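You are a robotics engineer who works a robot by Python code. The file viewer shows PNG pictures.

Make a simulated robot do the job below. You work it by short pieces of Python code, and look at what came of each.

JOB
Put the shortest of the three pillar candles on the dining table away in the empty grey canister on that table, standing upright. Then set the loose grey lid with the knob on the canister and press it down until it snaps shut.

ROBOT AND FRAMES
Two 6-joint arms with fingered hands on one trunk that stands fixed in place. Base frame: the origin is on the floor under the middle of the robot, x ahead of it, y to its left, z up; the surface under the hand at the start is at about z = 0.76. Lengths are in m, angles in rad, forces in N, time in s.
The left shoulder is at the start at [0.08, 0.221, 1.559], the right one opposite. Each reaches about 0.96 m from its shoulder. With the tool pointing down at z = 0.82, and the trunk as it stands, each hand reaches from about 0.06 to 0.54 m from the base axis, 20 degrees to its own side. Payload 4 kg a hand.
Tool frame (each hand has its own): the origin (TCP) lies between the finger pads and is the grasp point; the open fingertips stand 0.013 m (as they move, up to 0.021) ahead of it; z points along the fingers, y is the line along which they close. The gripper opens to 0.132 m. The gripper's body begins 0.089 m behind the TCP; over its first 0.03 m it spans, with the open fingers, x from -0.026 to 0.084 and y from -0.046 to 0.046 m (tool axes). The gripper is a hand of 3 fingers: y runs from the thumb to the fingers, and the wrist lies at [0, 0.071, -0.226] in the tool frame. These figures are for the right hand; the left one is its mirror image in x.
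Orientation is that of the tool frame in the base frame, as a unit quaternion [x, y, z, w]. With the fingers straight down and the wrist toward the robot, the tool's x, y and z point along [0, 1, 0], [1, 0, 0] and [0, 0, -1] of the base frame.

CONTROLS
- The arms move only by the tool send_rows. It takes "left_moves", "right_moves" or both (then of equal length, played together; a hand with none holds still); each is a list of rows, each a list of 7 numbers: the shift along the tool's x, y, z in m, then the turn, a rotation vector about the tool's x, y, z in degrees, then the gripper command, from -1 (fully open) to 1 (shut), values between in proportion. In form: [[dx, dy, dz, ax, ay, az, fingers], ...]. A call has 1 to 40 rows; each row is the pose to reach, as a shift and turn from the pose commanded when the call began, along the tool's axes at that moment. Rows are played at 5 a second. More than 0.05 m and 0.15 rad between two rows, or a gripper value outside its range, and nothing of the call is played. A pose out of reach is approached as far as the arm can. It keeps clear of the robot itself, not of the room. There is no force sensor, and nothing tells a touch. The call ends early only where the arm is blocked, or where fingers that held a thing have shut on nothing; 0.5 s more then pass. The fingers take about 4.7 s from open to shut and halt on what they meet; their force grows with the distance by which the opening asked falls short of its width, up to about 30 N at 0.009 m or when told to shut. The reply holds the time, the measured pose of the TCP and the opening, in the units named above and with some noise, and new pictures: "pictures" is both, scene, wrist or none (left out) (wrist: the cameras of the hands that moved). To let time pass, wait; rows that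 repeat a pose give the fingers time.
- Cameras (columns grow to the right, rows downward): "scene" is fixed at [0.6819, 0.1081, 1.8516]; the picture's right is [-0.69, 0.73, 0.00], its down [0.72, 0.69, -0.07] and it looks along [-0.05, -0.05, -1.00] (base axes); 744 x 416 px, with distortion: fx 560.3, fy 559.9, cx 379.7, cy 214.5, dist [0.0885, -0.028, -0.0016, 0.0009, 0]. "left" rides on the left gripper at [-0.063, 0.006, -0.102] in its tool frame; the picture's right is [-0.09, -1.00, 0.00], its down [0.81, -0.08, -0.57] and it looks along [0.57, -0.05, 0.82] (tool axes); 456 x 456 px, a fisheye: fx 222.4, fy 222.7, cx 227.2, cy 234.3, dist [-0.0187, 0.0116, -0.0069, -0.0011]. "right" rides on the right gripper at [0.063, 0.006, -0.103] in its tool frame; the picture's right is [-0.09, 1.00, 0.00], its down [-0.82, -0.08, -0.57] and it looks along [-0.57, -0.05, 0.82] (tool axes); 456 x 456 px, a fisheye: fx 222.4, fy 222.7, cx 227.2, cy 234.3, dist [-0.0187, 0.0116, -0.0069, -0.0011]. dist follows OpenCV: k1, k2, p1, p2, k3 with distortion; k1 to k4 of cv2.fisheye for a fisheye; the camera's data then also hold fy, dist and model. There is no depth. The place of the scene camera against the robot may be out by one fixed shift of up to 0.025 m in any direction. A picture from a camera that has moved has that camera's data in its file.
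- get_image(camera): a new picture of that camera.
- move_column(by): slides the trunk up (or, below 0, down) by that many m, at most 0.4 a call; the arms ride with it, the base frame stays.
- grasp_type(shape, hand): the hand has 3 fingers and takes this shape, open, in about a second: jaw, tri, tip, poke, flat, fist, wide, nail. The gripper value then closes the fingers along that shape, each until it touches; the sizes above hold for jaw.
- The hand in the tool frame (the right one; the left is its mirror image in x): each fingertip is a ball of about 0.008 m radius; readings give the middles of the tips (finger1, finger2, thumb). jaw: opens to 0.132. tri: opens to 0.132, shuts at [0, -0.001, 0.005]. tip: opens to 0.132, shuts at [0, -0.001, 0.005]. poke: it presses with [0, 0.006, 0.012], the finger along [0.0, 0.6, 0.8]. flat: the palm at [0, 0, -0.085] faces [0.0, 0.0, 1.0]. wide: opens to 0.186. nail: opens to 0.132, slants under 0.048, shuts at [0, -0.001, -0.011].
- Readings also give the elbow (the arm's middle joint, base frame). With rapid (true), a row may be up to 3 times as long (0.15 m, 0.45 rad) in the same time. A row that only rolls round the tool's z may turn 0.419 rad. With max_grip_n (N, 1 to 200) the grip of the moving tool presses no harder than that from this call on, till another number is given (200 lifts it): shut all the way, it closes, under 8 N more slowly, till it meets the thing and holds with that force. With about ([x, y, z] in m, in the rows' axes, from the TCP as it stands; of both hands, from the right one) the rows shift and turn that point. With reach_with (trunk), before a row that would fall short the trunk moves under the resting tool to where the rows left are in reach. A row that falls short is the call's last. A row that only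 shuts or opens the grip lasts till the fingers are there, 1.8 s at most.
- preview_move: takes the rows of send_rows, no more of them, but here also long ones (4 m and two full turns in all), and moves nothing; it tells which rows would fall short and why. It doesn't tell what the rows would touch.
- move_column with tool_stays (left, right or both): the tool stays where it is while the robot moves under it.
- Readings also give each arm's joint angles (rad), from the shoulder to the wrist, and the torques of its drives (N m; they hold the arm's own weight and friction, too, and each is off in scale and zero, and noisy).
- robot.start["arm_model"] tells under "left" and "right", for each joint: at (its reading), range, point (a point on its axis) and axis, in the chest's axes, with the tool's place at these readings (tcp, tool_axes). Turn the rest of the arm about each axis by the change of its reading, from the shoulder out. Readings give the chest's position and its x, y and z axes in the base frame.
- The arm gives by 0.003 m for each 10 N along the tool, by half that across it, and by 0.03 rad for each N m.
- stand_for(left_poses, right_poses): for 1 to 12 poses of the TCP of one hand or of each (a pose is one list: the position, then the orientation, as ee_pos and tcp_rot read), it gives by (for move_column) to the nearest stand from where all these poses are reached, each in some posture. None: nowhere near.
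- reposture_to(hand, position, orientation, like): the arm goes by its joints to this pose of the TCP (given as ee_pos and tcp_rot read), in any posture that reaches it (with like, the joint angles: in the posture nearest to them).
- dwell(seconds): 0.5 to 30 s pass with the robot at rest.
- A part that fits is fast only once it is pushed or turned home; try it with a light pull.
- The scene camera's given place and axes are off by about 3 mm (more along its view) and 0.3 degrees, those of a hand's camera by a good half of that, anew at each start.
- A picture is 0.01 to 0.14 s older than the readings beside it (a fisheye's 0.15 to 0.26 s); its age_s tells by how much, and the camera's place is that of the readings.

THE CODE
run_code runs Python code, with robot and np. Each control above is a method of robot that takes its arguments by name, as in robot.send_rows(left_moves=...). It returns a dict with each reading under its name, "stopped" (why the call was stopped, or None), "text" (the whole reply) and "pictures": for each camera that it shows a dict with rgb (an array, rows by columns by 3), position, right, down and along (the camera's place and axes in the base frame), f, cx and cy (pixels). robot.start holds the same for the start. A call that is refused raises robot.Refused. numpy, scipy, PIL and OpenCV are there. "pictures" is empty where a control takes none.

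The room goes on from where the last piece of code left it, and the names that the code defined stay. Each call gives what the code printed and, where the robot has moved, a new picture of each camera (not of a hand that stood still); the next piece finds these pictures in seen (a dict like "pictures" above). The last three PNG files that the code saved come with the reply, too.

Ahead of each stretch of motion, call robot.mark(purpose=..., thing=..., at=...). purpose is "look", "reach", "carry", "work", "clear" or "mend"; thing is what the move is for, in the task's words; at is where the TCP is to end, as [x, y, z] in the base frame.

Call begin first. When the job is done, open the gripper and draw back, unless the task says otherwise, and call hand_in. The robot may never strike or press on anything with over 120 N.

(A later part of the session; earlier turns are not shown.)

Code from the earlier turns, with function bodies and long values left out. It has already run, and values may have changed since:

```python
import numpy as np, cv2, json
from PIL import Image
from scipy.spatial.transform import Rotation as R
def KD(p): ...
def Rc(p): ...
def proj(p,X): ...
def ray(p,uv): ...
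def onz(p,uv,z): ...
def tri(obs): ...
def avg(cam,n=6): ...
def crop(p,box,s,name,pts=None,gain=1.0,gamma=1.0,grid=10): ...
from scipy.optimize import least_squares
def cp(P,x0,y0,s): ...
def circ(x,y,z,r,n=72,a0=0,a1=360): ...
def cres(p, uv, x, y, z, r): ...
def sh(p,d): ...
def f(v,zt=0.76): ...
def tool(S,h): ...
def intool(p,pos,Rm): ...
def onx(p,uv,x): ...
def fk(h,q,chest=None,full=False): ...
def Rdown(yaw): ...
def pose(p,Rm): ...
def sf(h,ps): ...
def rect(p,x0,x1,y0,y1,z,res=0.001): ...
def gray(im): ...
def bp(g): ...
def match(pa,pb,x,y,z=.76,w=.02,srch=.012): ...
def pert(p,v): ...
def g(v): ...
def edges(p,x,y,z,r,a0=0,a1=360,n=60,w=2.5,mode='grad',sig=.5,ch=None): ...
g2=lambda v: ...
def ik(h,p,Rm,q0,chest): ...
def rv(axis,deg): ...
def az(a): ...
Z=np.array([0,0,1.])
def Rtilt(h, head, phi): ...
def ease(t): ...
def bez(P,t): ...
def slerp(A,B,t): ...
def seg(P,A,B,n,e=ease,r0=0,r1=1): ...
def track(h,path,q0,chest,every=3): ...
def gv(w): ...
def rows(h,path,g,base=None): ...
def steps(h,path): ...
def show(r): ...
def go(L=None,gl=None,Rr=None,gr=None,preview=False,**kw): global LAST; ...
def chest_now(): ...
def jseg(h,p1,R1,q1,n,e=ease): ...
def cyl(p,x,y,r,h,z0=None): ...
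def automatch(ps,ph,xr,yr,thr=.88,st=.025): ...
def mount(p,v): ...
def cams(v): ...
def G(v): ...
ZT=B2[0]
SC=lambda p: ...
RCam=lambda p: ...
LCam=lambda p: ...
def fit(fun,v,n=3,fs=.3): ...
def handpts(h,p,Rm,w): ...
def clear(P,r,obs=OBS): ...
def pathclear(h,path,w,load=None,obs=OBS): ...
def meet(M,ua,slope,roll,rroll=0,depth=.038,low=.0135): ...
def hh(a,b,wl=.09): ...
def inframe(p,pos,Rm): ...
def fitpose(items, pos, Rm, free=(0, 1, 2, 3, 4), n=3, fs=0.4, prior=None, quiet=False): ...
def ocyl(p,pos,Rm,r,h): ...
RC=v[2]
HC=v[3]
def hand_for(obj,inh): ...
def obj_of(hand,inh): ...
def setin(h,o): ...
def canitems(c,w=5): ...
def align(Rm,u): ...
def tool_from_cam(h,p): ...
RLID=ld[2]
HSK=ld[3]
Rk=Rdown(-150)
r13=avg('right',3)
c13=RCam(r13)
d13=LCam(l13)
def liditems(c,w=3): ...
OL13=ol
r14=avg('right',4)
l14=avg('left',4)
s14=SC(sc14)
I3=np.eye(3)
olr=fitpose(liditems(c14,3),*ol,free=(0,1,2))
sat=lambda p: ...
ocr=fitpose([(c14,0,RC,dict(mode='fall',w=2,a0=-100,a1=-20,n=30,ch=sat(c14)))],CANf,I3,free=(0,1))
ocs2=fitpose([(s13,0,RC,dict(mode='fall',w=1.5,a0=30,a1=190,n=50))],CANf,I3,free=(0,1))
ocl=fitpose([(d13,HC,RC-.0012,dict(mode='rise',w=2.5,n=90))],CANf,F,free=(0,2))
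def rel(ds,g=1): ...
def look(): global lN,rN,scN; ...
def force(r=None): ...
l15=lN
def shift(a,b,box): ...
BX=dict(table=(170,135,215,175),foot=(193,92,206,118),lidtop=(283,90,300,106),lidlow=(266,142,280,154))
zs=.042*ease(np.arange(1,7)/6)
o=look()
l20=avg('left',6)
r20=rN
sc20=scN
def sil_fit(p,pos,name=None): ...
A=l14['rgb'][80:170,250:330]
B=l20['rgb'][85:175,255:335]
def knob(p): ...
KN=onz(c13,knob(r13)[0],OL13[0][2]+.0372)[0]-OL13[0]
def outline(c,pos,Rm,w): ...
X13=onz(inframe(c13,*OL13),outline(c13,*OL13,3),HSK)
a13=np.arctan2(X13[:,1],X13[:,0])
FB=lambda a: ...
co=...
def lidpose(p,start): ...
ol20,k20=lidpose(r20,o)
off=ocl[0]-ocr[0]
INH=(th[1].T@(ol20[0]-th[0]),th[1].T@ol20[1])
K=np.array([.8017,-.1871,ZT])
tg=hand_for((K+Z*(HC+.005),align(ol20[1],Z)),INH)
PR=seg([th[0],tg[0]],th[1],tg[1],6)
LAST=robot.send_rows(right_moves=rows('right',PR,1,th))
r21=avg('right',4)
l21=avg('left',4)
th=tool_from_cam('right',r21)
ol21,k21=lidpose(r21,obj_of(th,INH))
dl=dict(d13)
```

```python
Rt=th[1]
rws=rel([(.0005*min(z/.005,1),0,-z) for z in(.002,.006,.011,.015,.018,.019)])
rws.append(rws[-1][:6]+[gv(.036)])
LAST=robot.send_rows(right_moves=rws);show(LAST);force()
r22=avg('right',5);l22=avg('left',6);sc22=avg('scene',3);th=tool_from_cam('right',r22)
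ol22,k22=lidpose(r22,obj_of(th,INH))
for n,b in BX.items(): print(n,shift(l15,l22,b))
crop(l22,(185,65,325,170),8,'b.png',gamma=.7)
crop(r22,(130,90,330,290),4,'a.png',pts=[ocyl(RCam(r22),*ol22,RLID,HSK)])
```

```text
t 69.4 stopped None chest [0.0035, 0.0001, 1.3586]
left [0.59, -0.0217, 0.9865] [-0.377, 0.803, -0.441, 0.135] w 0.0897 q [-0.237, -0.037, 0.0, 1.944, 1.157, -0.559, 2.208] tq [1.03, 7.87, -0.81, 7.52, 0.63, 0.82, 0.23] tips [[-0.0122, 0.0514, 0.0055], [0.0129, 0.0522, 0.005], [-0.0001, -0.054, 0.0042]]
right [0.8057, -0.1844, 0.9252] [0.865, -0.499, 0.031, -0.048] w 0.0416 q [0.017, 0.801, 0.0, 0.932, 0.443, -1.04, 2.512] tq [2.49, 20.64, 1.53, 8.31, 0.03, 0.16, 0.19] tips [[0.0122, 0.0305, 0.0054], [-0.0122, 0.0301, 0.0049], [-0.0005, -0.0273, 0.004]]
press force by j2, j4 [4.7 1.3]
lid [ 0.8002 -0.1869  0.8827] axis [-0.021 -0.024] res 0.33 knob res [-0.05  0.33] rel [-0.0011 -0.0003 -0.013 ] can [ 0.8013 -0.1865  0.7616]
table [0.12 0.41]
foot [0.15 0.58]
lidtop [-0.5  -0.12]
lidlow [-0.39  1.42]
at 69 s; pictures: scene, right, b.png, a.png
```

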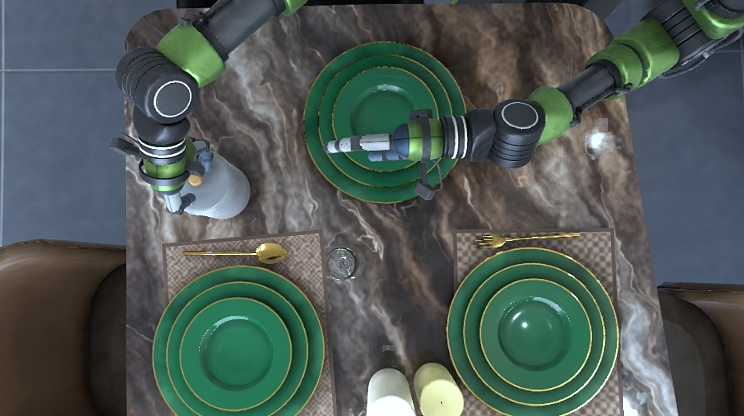

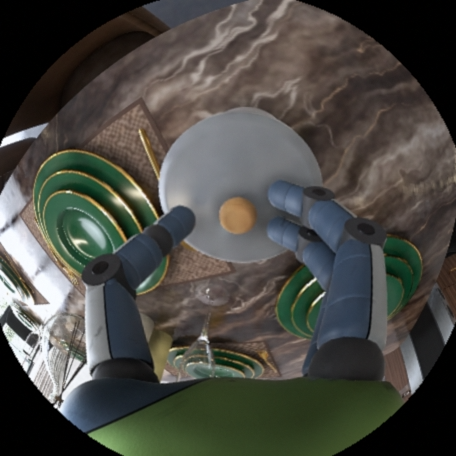

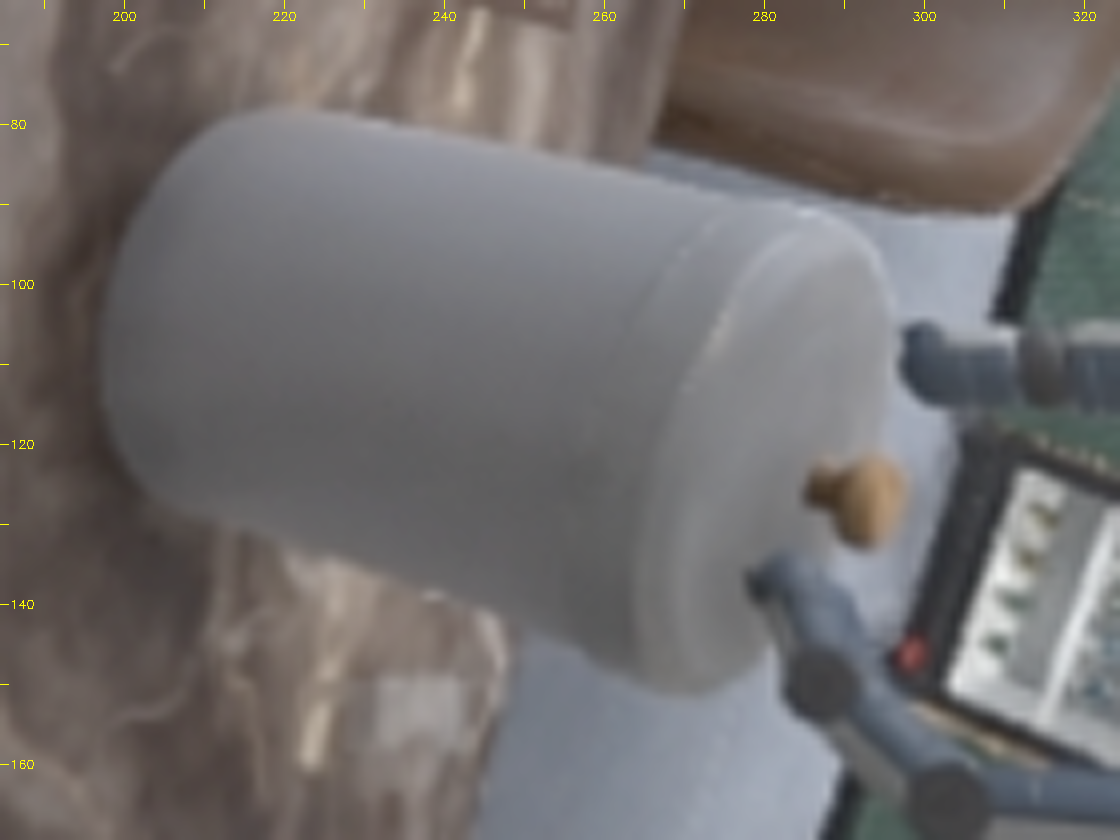

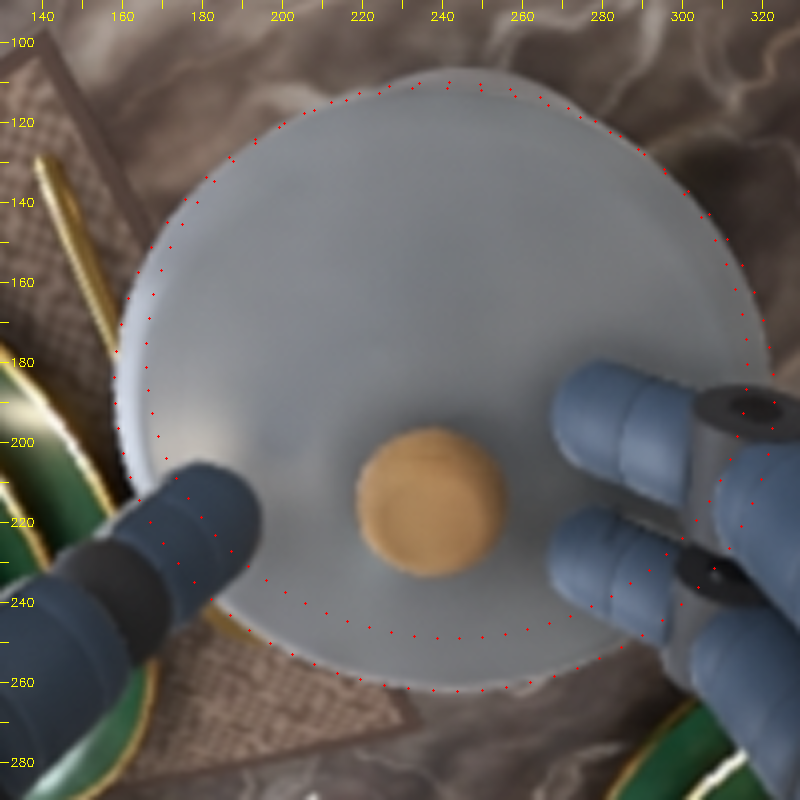

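```python
base=(np.array([.8052,-.1846,.9248]),th[1])
zs=[.001,.002,.004,.007,.011,.016,.021,.026,.029,.030,.030]
PR=[(base[0]+[-max(z-.007,0)*.08,0,-z],slerp(base[1],Rk,min((i+1)/3,1))) for i,z in enumerate(zs)]
robot.mark(purpose='work',thing='grey lid: press on its top until it snaps shut',at=[.805,-.184,.917])
LAST=robot.send_rows(right_moves=rows('right',PR,gv(.036),base));show(LAST);force()
CMD=PR[-1]
def look2(n=4):
    global rN,lN,scN,olN
    rN=avg('right',n);lN=avg('left',n);scN=avg('scene',2);th=tool_from_cam('right',rN);print('tcp',th[0].round(4))
    olN,k=lidpose(rN,(np.array([.8005,-.1868,.882]),I3))
    print({nm:shift(l22,lN,b).tolist() for nm,b in BX.items()})
    ks=fitpose([(SC(scN),0,RC,dict(mode='fall',w=1.5,a0=30,a1=190,n=50))],ocs2[0],I3,free=(0,1),quiet=True);print('can scene shift',(ks[0]-ocs2[0]).round(4))
    crop(lN,(185,65,325,170),8,'b.png',gamma=.7)
look2();l23=lN;r23=rN
```

```text
t 71.9 stopped None chest [-0.0047, 0.002, 1.3592]
left [0.5871, -0.0221, 0.9885] [-0.377, 0.803, -0.441, 0.137] w 0.0897 q [-0.236, -0.033, 0.0, 1.937, 1.161, -0.559, 2.203] tq [0.97, 7.94, -0.92, 7.9, 0.54, 0.77, 0.28] tips [[-0.0122, 0.0514, 0.0055], [0.0129, 0.0522, 0.005], [-0.0001, -0.054, 0.0042]]
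right [0.8059, -0.1855, 0.9194] [0.865, -0.502, 0.005, 0.003] w 0.041 q [-0.003, 0.934, 0.0, 0.677, 0.375, -1.012, 2.52] tq [1.18, -1.71, 1.29, -6.42, -0.17, -0.1, 0.07] tips [[0.0118, 0.0279, 0.0022], [-0.0112, 0.028, 0.0033], [0.0004, -0.025, 0.0034]]
press force by j2, j4 [35.2 37.7]
tcp [ 0.8072 -0.1845  0.919 ]
lid [ 0.8026 -0.1869  0.8809] axis [-0.016 -0.01 ] res 0.26 knob res [-0.12  0.32] rel [-0.0004 -0.     -0.0148] can [ 0.803  -0.1869  0.7616]
{'table': [0.05, -1.17], 'foot': [0.2, -1.45], 'lidtop': [-1.7, -1.63], 'lidlow': [-0.88, -2.22]}
can scene shift [ 0.0003 -0.0008  0.    ]
at 72 s; pictures: scene, right, left, b.png
```

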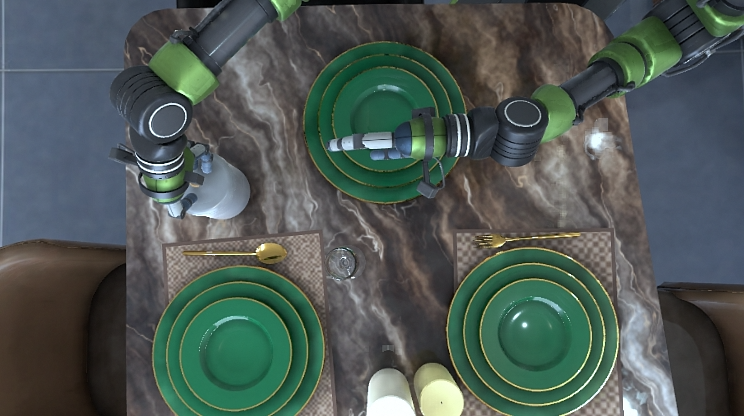

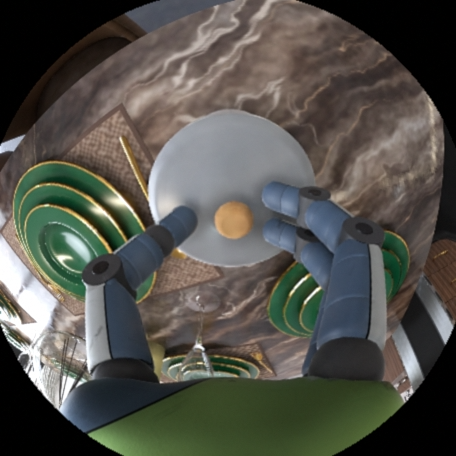

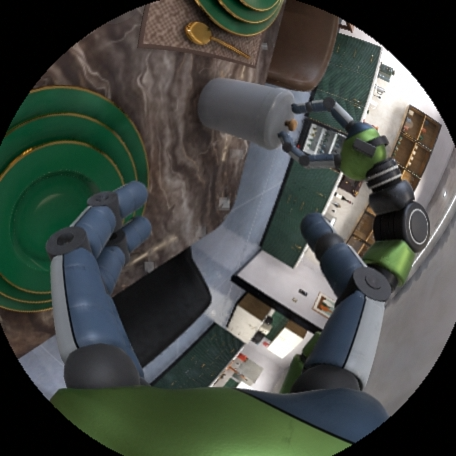

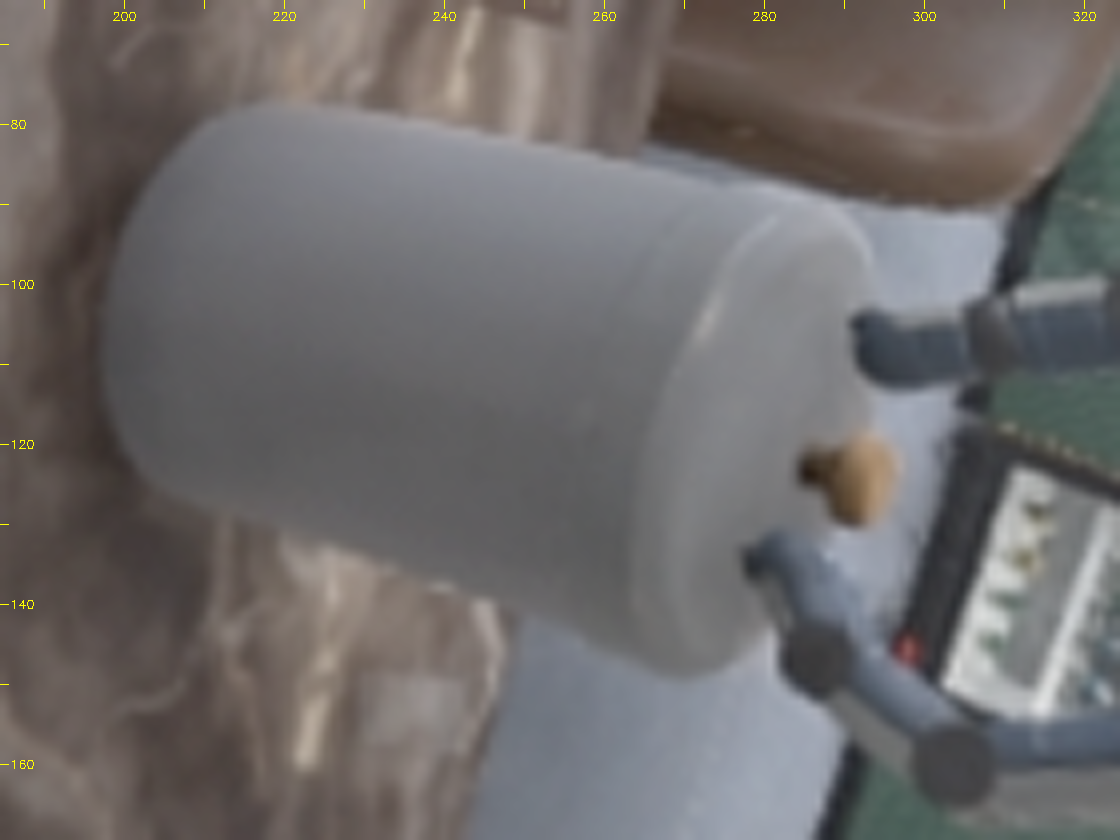

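```python
robot.mark(purpose='work',thing='grey lid: ease off, then check the snap with a light pull',at=[.805,-.184,.923])
tg=np.array([.8050,-.1846,.9232])
PR=seg([CMD[0],tg],Rk,Rk,7)
LAST=robot.send_rows(right_moves=rows('right',PR,gv(.036),CMD));show(LAST);force();CMD=PR[-1]
look2(6);l24=lN;r24=rN
def pair(ps,name,box=(245,80,310,160),sc=8):
    x0,y0,x1,y1=box
    ims=[np.ascontiguousarray(cv2.resize((255*np.clip((p['rgb'][y0:y1,x0:x1]-30.)/150,0,1)).astype(np.uint8),None,fx=sc,fy=sc,interpolation=cv2.INTER_CUBIC)) for p in ps]
    for im in ims:
        for x in range(5,x1-x0,10):
            for y in range(5,y1-y0,10): cv2.circle(im,(x*sc,y*sc),1,(255,0,0),-1)
    Image.fromarray(np.hstack(ims)).save(name)
pair([l15,l22,l24],'c.png')
def kl(p):
    x=p['rgb'][115:142,282:306].astype(float);m=np.clip(x[...,0]-x[...,2]-15,0,30);Y,X=np.mgrid[115:142,282:306];return np.round([(m*X).sum()/m.sum(),(m*Y).sum()/m.sum()],2)
print(kl(l22),kl(l23),kl(l24))
```

```text
t 74.0 stopped None chest [0.0041, 0.0005, 1.359]
left [0.5896, -0.0245, 0.9877] [-0.378, 0.804, -0.439, 0.134] w 0.0897 q [-0.237, -0.037, 0.0, 1.948, 1.154, -0.559, 2.211] tq [1.14, 7.35, -0.89, 7.5, 0.69, 0.83, 0.17] tips [[-0.0122, 0.0514, 0.0055], [0.0129, 0.0522, 0.005], [-0.0001, -0.054, 0.0042]]
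right [0.8065, -0.1853, 0.9219] [0.866, -0.5, 0.001, -0.002] w 0.0349 q [-0.002, 0.899, 0.0, 0.768, 0.377, -1.061, 2.538] tq [2.61, 22.76, 1.37, 9.06, 0.21, 0.28, 0.19] tips [[0.0118, 0.0256, 0.0051], [-0.0123, 0.0259, 0.0047], [0.0001, -0.0267, 0.004]]
press force by j2, j4 [ 1.7 -0.5]
tcp [ 0.8058 -0.185   0.9212]
lid [ 0.8008 -0.1875  0.8808] axis [-0.008 -0.007] res 0.31 knob res [-0.04  0.53] rel [-0.0005 -0.     -0.0149] can [ 0.8013 -0.1875  0.7616]
{'table': [-0.16, -0.18], 'foot': [-0.08, -0.21], 'lidtop': [-1.09, -0.94], 'lidlow': [-0.11, -0.9]}
can scene shift [ 0.0003 -0.0008  0.    ]
[293.44 126.53] [292.67 124.05] [293.35 125.24]
at 74 s; pictures: scene, right, left, b.png, c.png
```

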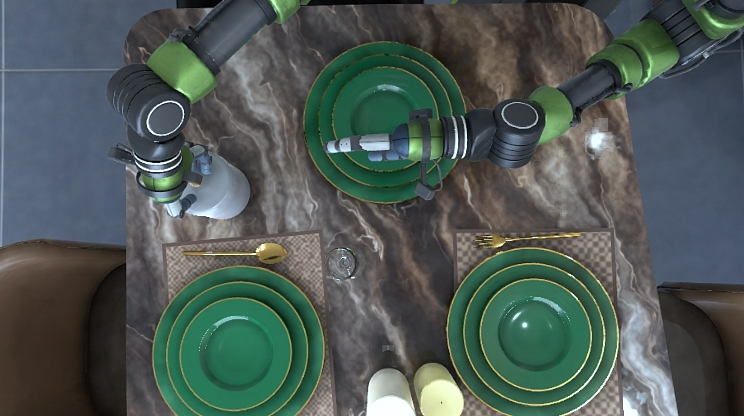

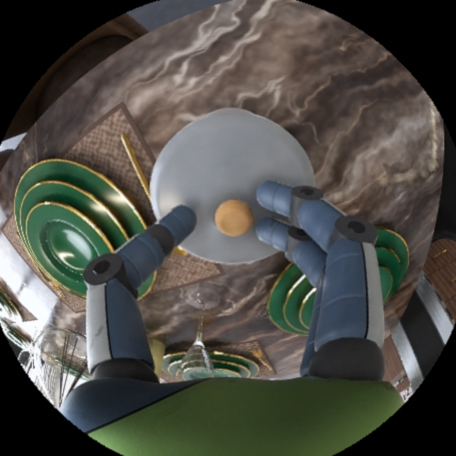

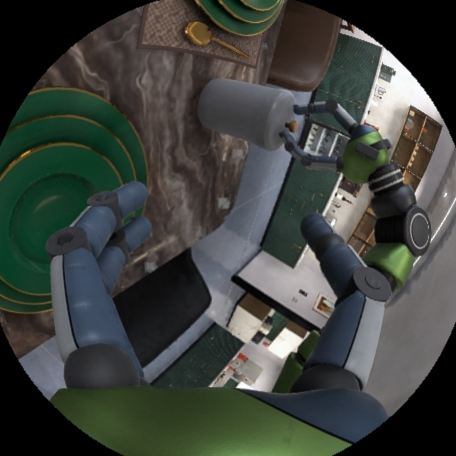

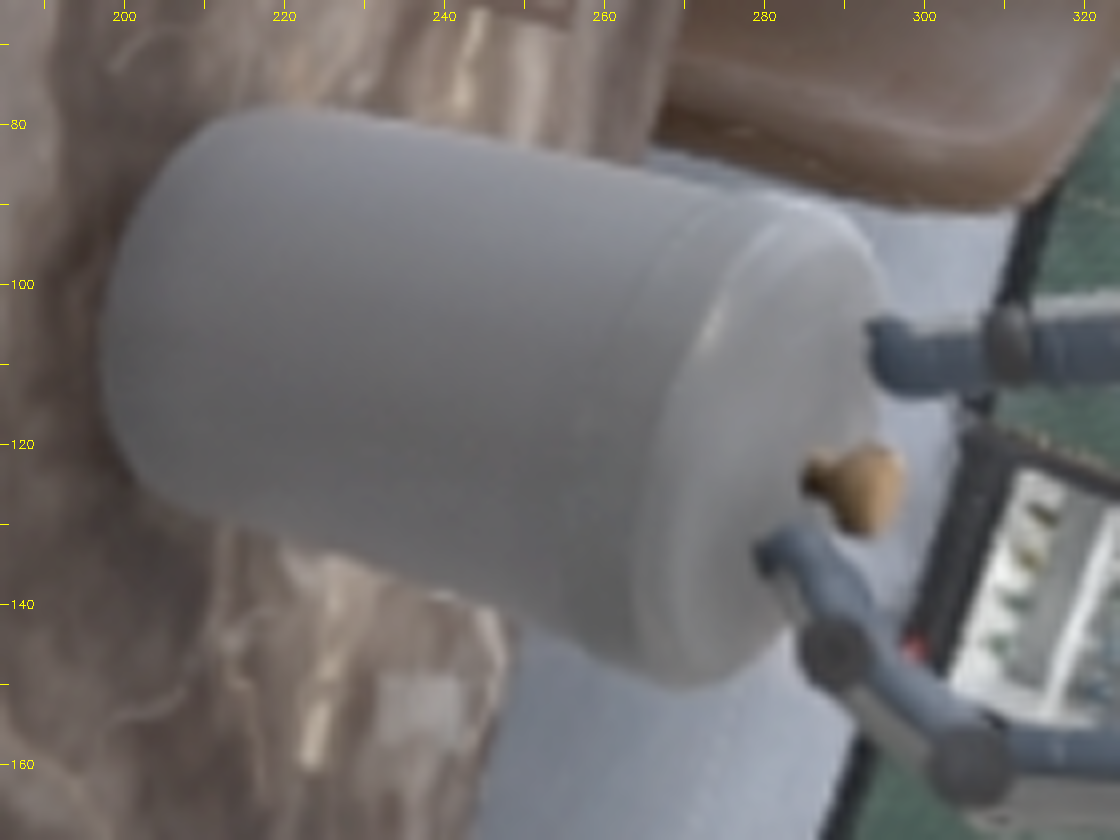

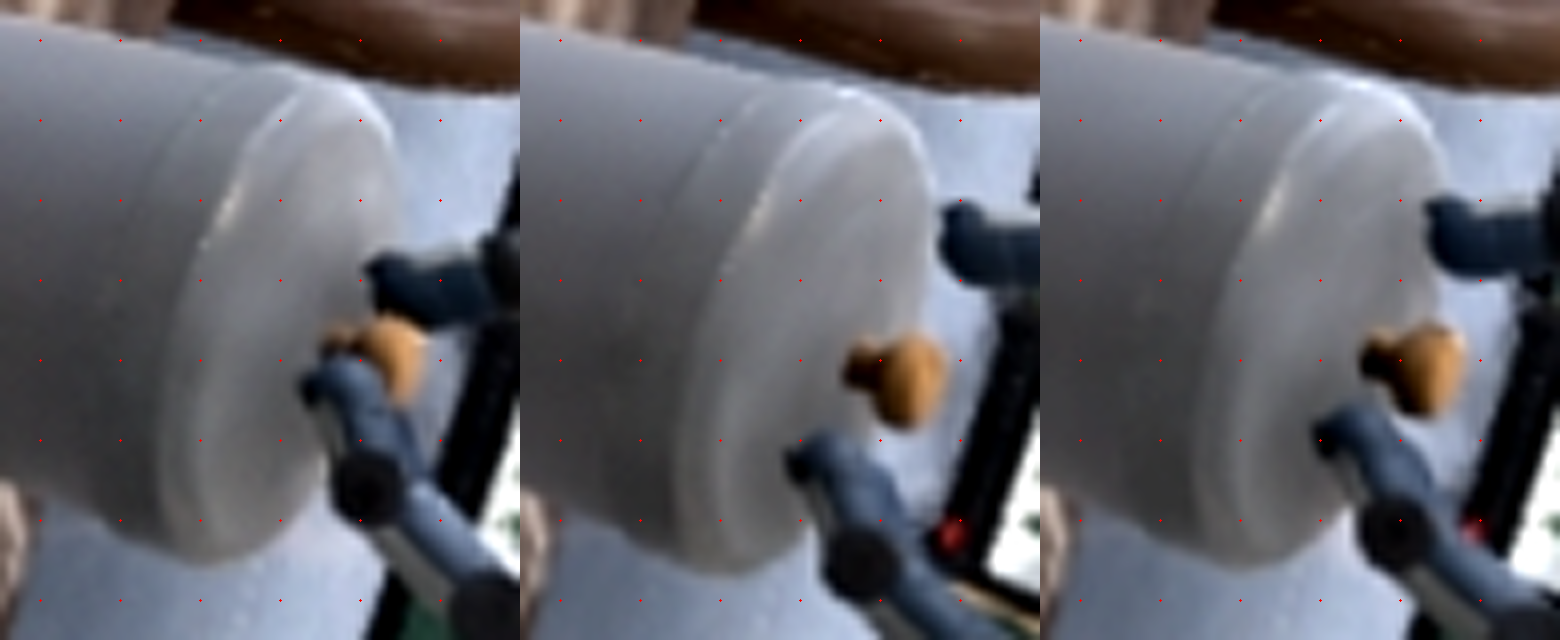

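```python
LAST=robot.send_rows(right_moves=[[0,.0016,-.001,0,0,0,gv(.031)],[0,.0016,-.001,0,0,0,1]],max_grip_n=2);show(LAST);force()
look2(6);l25=lN;r25=rN;print(kl(l25),knob(r25))
```

```text
t 75.8 stopped None chest [0.004, 0.0004, 1.359]
left [0.5898, -0.0245, 0.9873] [-0.378, 0.804, -0.439, 0.134] w 0.0897 q [-0.237, -0.037, 0.0, 1.946, 1.155, -0.559, 2.21] tq [0.98, 7.83, -0.92, 7.53, 0.63, 0.81, 0.23] tips [[-0.0122, 0.0514, 0.0055], [0.0129, 0.0522, 0.005], [-0.0001, -0.054, 0.0042]]
right [0.8041, -0.1865, 0.9234] [0.866, -0.5, 0.001, -0.002] w 0.0128 q [0.0, 0.888, 0.0, 0.787, 0.375, -1.073, 2.541] tq [2.34, 23.72, 1.03, 9.07, 0.23, 0.48, 0.15] tips [[0.0115, 0.0149, 0.0062], [-0.0118, 0.0157, 0.0067], [0.0008, -0.0159, 0.0042]]
press force by j2, j4 [ 0.4 -0.5]
tcp [ 0.8042 -0.1863  0.9218]
lid [ 0.8007 -0.1878  0.8796] axis [ 0.005 -0.   ] res 0.28 knob res [0.07 0.4 ] rel [-0.0003  0.0002 -0.0161] can [ 0.801  -0.188   0.7616]
{'table': [-0.12, -0.06], 'foot': [-0.01, -0.33], 'lidtop': [-1.09, -0.63], 'lidlow': [0.38, -0.6]}
can scene shift [ 0.0003 -0.0008  0.    ]
[293.53 125.  ] (array([229.08, 216.34]), np.int64(211), np.int64(248), np.int64(198), np.int64(234))
at 76 s; pictures: scene, right, b.png
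```

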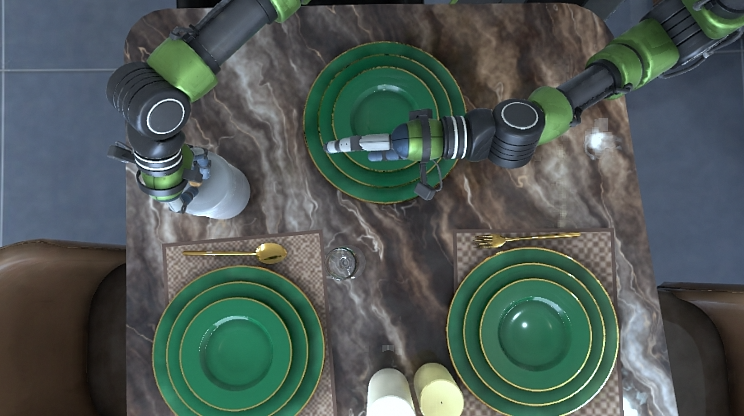

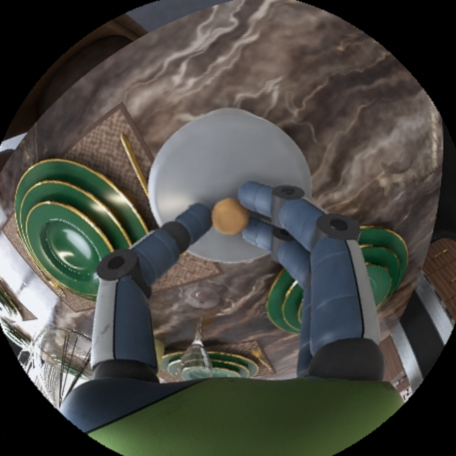

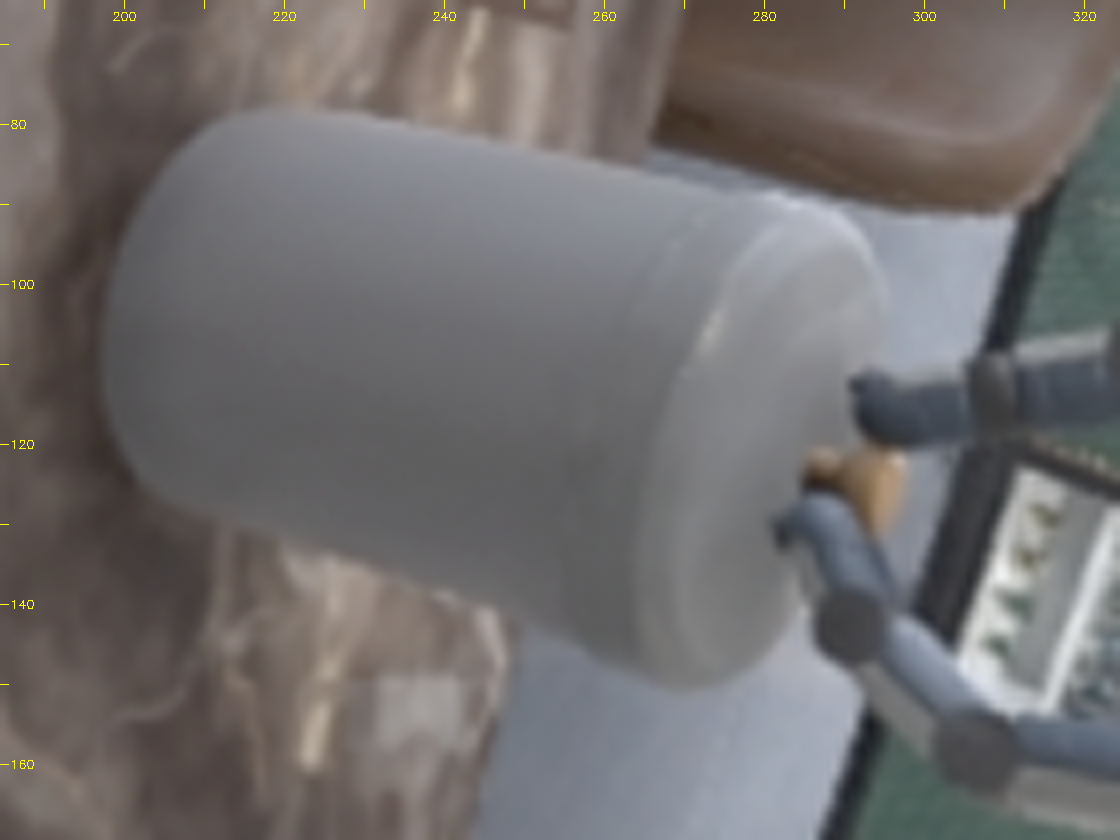

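```python
LAST=robot.send_rows(right_moves=[[0,0,-.001,0,0,0,1],[0,0,-.002,0,0,0,1]]);show(LAST);force()
look2(6);l26=lN;r26=rN;print(kl(l26),knob(r26))
def cmp(la,lb,ra,rb):
    print('left',{nm:shift(la,lb,b).tolist() for nm,b in dict(BX,hand=(345,140,385,180),finger=(284,136,296,150),knob=(290,120,299,128)).items()})
    print('right',{nm:shift(ra,rb,b).tolist() for nm,b in dict(far=(205,255,255,268),mat=(165,265,215,300),left=(142,165,158,205),right=(305,150,320,190),knob=(220,226,238,240)).items()})
cmp(l25,l26,r25,r26);pair([l24,l25,l26],'c.png')
```

```text
t 76.3 stopped None chest [0.0041, 0.0004, 1.359]
left [0.5898, -0.0246, 0.9873] [-0.378, 0.804, -0.439, 0.134] w 0.0897 q [-0.237, -0.037, 0.0, 1.946, 1.155, -0.559, 2.21] tq [0.97, 7.34, -0.72, 7.56, 0.63, 0.84, 0.25] tips [[-0.0122, 0.0514, 0.0055], [0.0129, 0.0522, 0.005], [-0.0001, -0.054, 0.0042]]
right [0.804, -0.1865, 0.9236] [0.866, -0.5, 0.001, -0.002] w 0.0133 q [0.0, 0.888, 0.0, 0.789, 0.375, -1.073, 2.541] tq [2.43, 23.66, 1.45, 9.38, 0.14, 0.36, 0.18] tips [[0.0115, 0.0149, 0.0062], [-0.0118, 0.0157, 0.0067], [0.0008, -0.0159, 0.0042]]
press force by j2, j4 [ 0.5 -1.3]
tcp [ 0.8041 -0.1863  0.922 ]
lid [ 0.8006 -0.1878  0.8803] axis [0.003 0.002] res 0.34 knob res [0.06 0.55] rel [-0.0002  0.0002 -0.0154] can [ 0.8009 -0.188   0.7616]
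{'table': [-0.08, -0.01], 'foot': [0.01, -0.24], 'lidtop': [-0.96, -0.56], 'lidlow': [0.56, -0.79]}
can scene shift [ 0.0003 -0.0008  0.    ]
[293.8  124.88] (array([229.14, 216.76]), np.int64(211), np.int64(248), np.int64(198), np.int64(235))
left {'table': [0.03, 0.05], 'foot': [0.02, 0.1], 'lidtop': [0.06, 0.05], 'lidlow': [0.14, -0.16], 'hand': [-0.14, -0.03], 'finger': [-0.01, 0.09], 'knob': [-0.2, -0.19]}
right {'far': [-0.01, 0.34], 'mat': [-0.08, 0.17], 'left': [-0.13, 0.17], 'right': [0.18, 0.06], 'knob': [0.41, 0.47]}
at 76 s; pictures: scene, b.png, c.png
```

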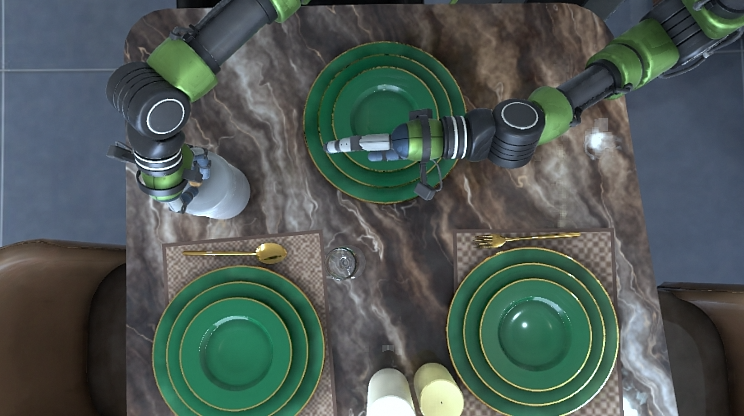

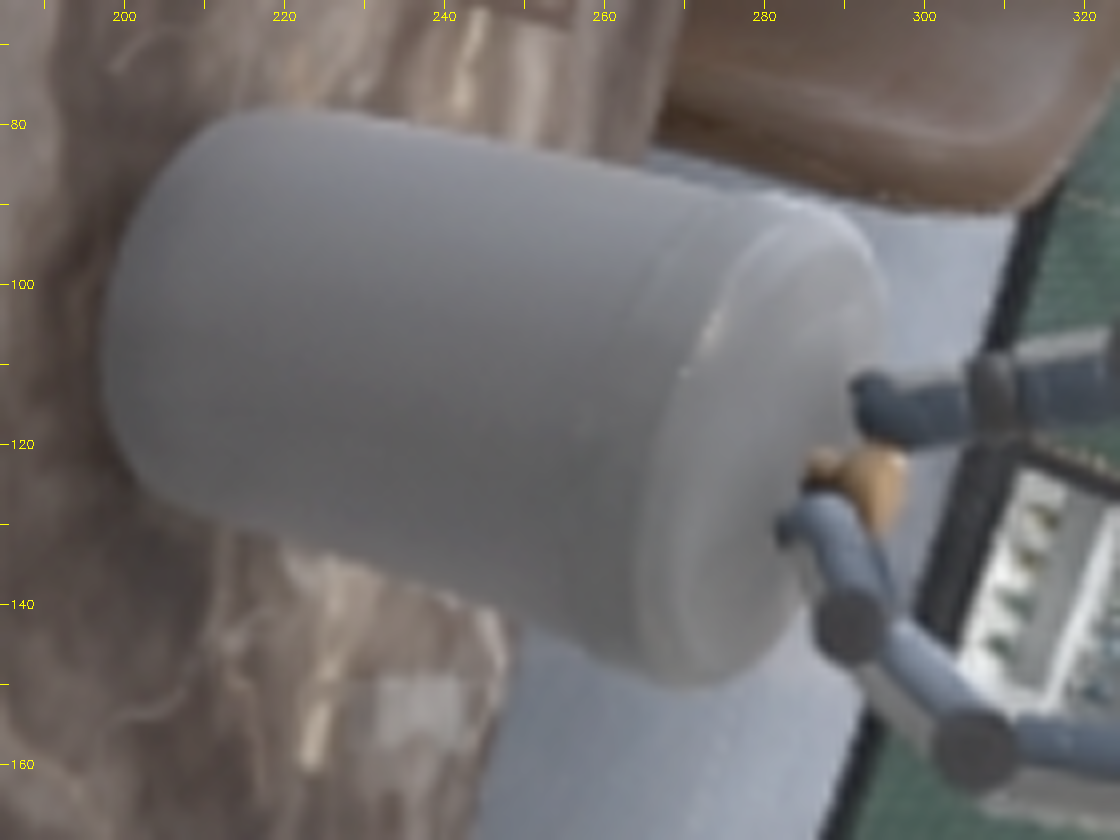

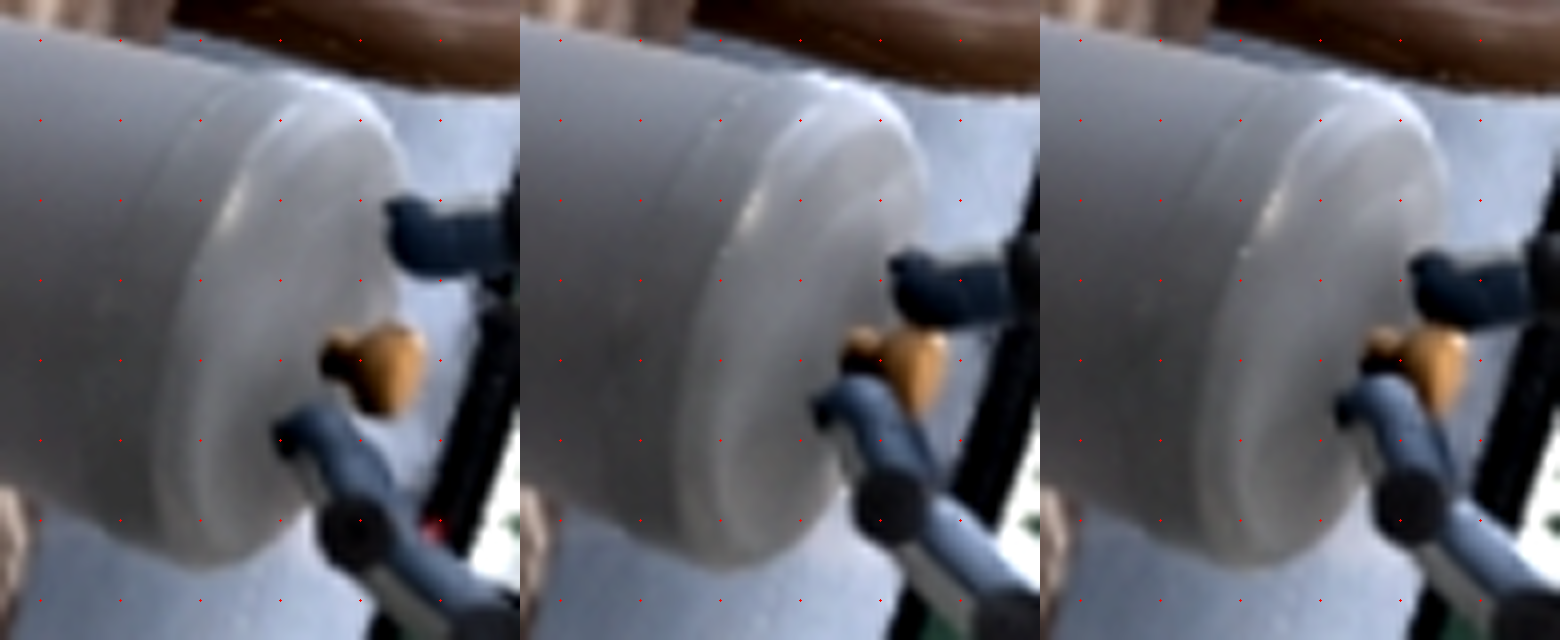

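```python
for i in range(2):
    LAST=robot.dwell(seconds=0.5);print(LAST['time_s'],LAST['right_ee_pos'],LAST['right_joint angles'],LAST['right_joint torques'],LAST['right_fingertips']);force()
look2(6);l27=lN;r27=rN;print(kl(l27),knob(r27))
cmp(l25,l27,r25,r27);pair([l24,l25,l27],'c.png')
```

```text
76.8 [0.8041, -0.1866, 0.9238] [0.0, 0.888, 0.0, 0.791, 0.375, -1.075, 2.541] [2.01, 24.64, 0.94, 9.12, 0.19, 0.56, 0.13] [[0.0115, 0.0149, 0.0062], [-0.0118, 0.0157, 0.0067], [0.0008, -0.0159, 0.0042]]
press force by j2, j4 [-0.9 -0.7]
77.3 [0.8041, -0.1866, 0.9238] [0.0, 0.888, 0.0, 0.791, 0.375, -1.075, 2.541] [2.23, 25.08, 0.91, 9.85, 0.29, 0.56, 0.16] [[0.0115, 0.0149, 0.0062], [-0.0118, 0.0157, 0.0067], [0.0008, -0.0159, 0.0042]]
press force by j2, j4 [-1.5 -2.5]
tcp [ 0.8042 -0.1864  0.9222]
lid [ 0.8007 -0.1878  0.88  ] axis [ 0.005 -0.   ] res 0.31 knob res [0.08 0.32] rel [-0.0002  0.0002 -0.0157] can [ 0.8009 -0.188   0.7616]
{'table': [-0.02, -0.0], 'foot': [0.16, -0.63], 'lidtop': [-0.67, -0.39], 'lidlow': [0.52, -0.38]}
can scene shift [ 0.0003 -0.0008  0.    ]
[293.77 124.69] (array([229.07, 216.59]), np.int64(211), np.int64(248), np.int64(198), np.int64(235))
left {'table': [0.1, 0.06], 'foot': [0.15, -0.25], 'lidtop': [0.25, 0.18], 'lidlow': [0.14, 0.21], 'hand': [0.25, 0.12], 'finger': [0.37, 0.34], 'knob': [-0.1, -0.22]}
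right {'far': [-0.09, 0.14], 'mat': [-0.08, 0.04], 'left': [-0.0, 0.11], 'right': [-0.08, 0.1], 'knob': [0.27, 0.23]}
at 77 s; pictures: scene, b.png, c.png
```

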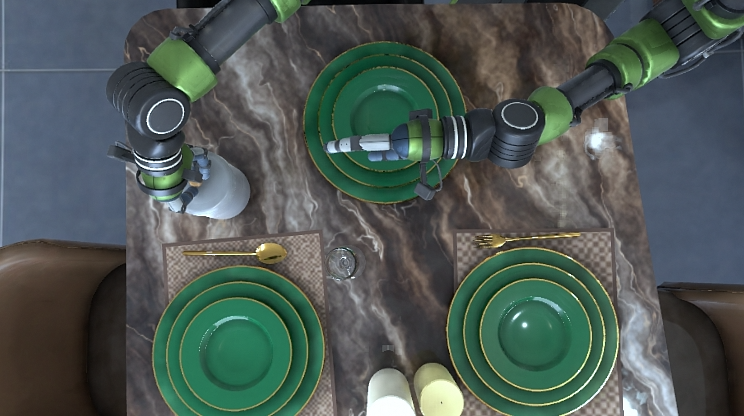

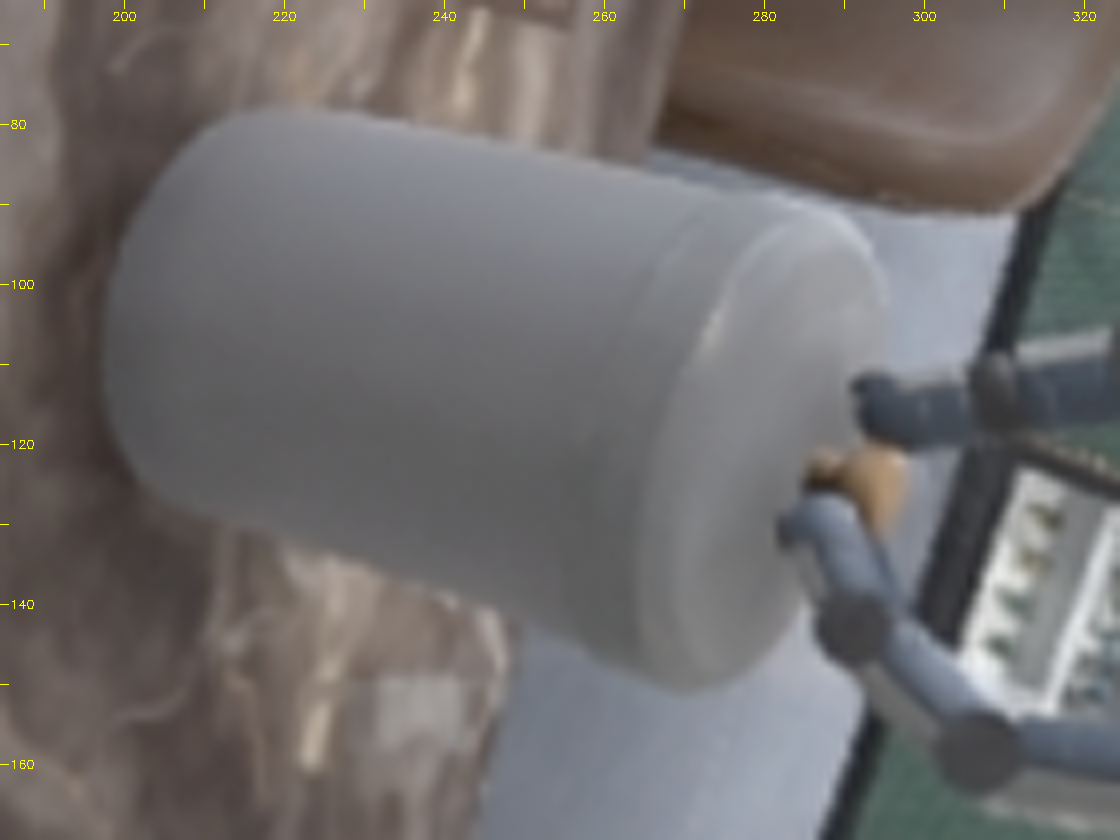

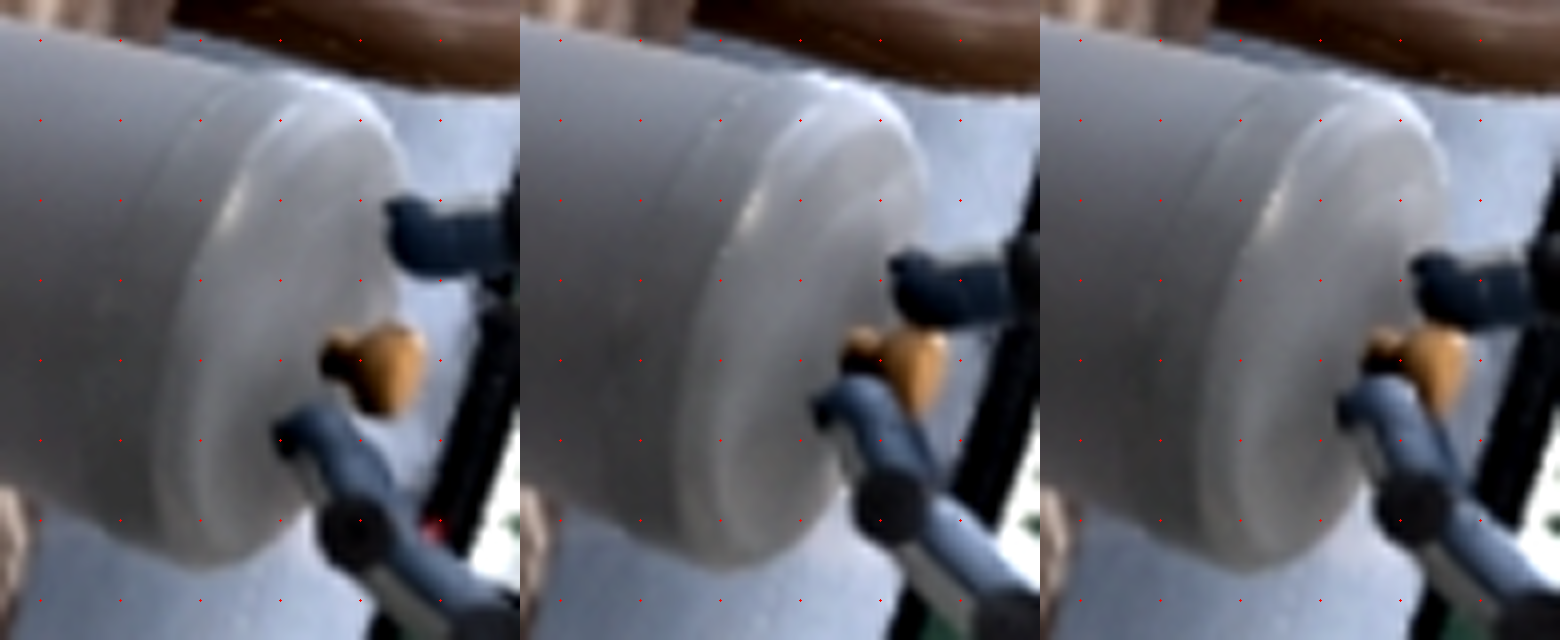

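```python
def pull(dz):
    global LAST
    LAST=robot.send_rows(right_moves=[[0,0,-dz*f,0,0,0,1] for f in(.5,1,1,1)])
    print(LAST['time_s'],LAST['stopped'],LAST['right_ee_pos'],LAST['right_joint angles'],LAST['right_joint torques'],LAST['right_fingertips'],LAST['chest position']);force()
pull(.001)
look2(8);l28=lN;r28=rN;print(kl(l28),knob(r28))
cmp(l25,l28,r25,r28);pair([l24,l25,l28],'c.png')
```

```text
78.1 None [0.8045, -0.1872, 0.9261] [0.002, 0.888, 0.0, 0.794, 0.374, -1.079, 2.543] [2.0, 24.0, 1.48, 9.25, 0.3, 0.38, 0.12] [[0.0115, 0.0149, 0.0062], [-0.0121, 0.0161, 0.0045], [0.0008, -0.0159, 0.0042]] [0.0042, 0.0004, 1.359]
press force by j2, j4 [ 0. -1.]
tcp [ 0.805  -0.1853  0.9252]
lid [ 0.8014 -0.1869  0.8833] axis [0.008 0.003] res 0.31 knob res [0.14 0.38] rel [-0.0009 -0.0004 -0.0124] can [ 0.8023 -0.1865  0.7616]
{'table': [-0.03, -0.01], 'foot': [0.19, -0.5], 'lidtop': [0.09, -0.14], 'lidlow': [1.52, 0.15]}
can scene shift [ 0.0003 -0.0008  0.    ]
[295.03 125.58] (array([228.97, 216.73]), np.int64(211), np.int64(248), np.int64(198), np.int64(235))
left {'table': [0.09, 0.05], 'foot': [0.19, -0.13], 'lidtop': [1.03, 0.29], 'lidlow': [1.25, 0.73], 'hand': [1.1, 0.7], 'finger': [1.21, 0.65], 'knob': [0.61, 0.31]}
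right {'far': [-0.05, 0.18], 'mat': [0.18, -0.53], 'left': [0.29, -0.35], 'right': [0.13, -0.66], 'knob': [0.3, 0.5]}
at 78 s; pictures: scene, b.png, c.png
```

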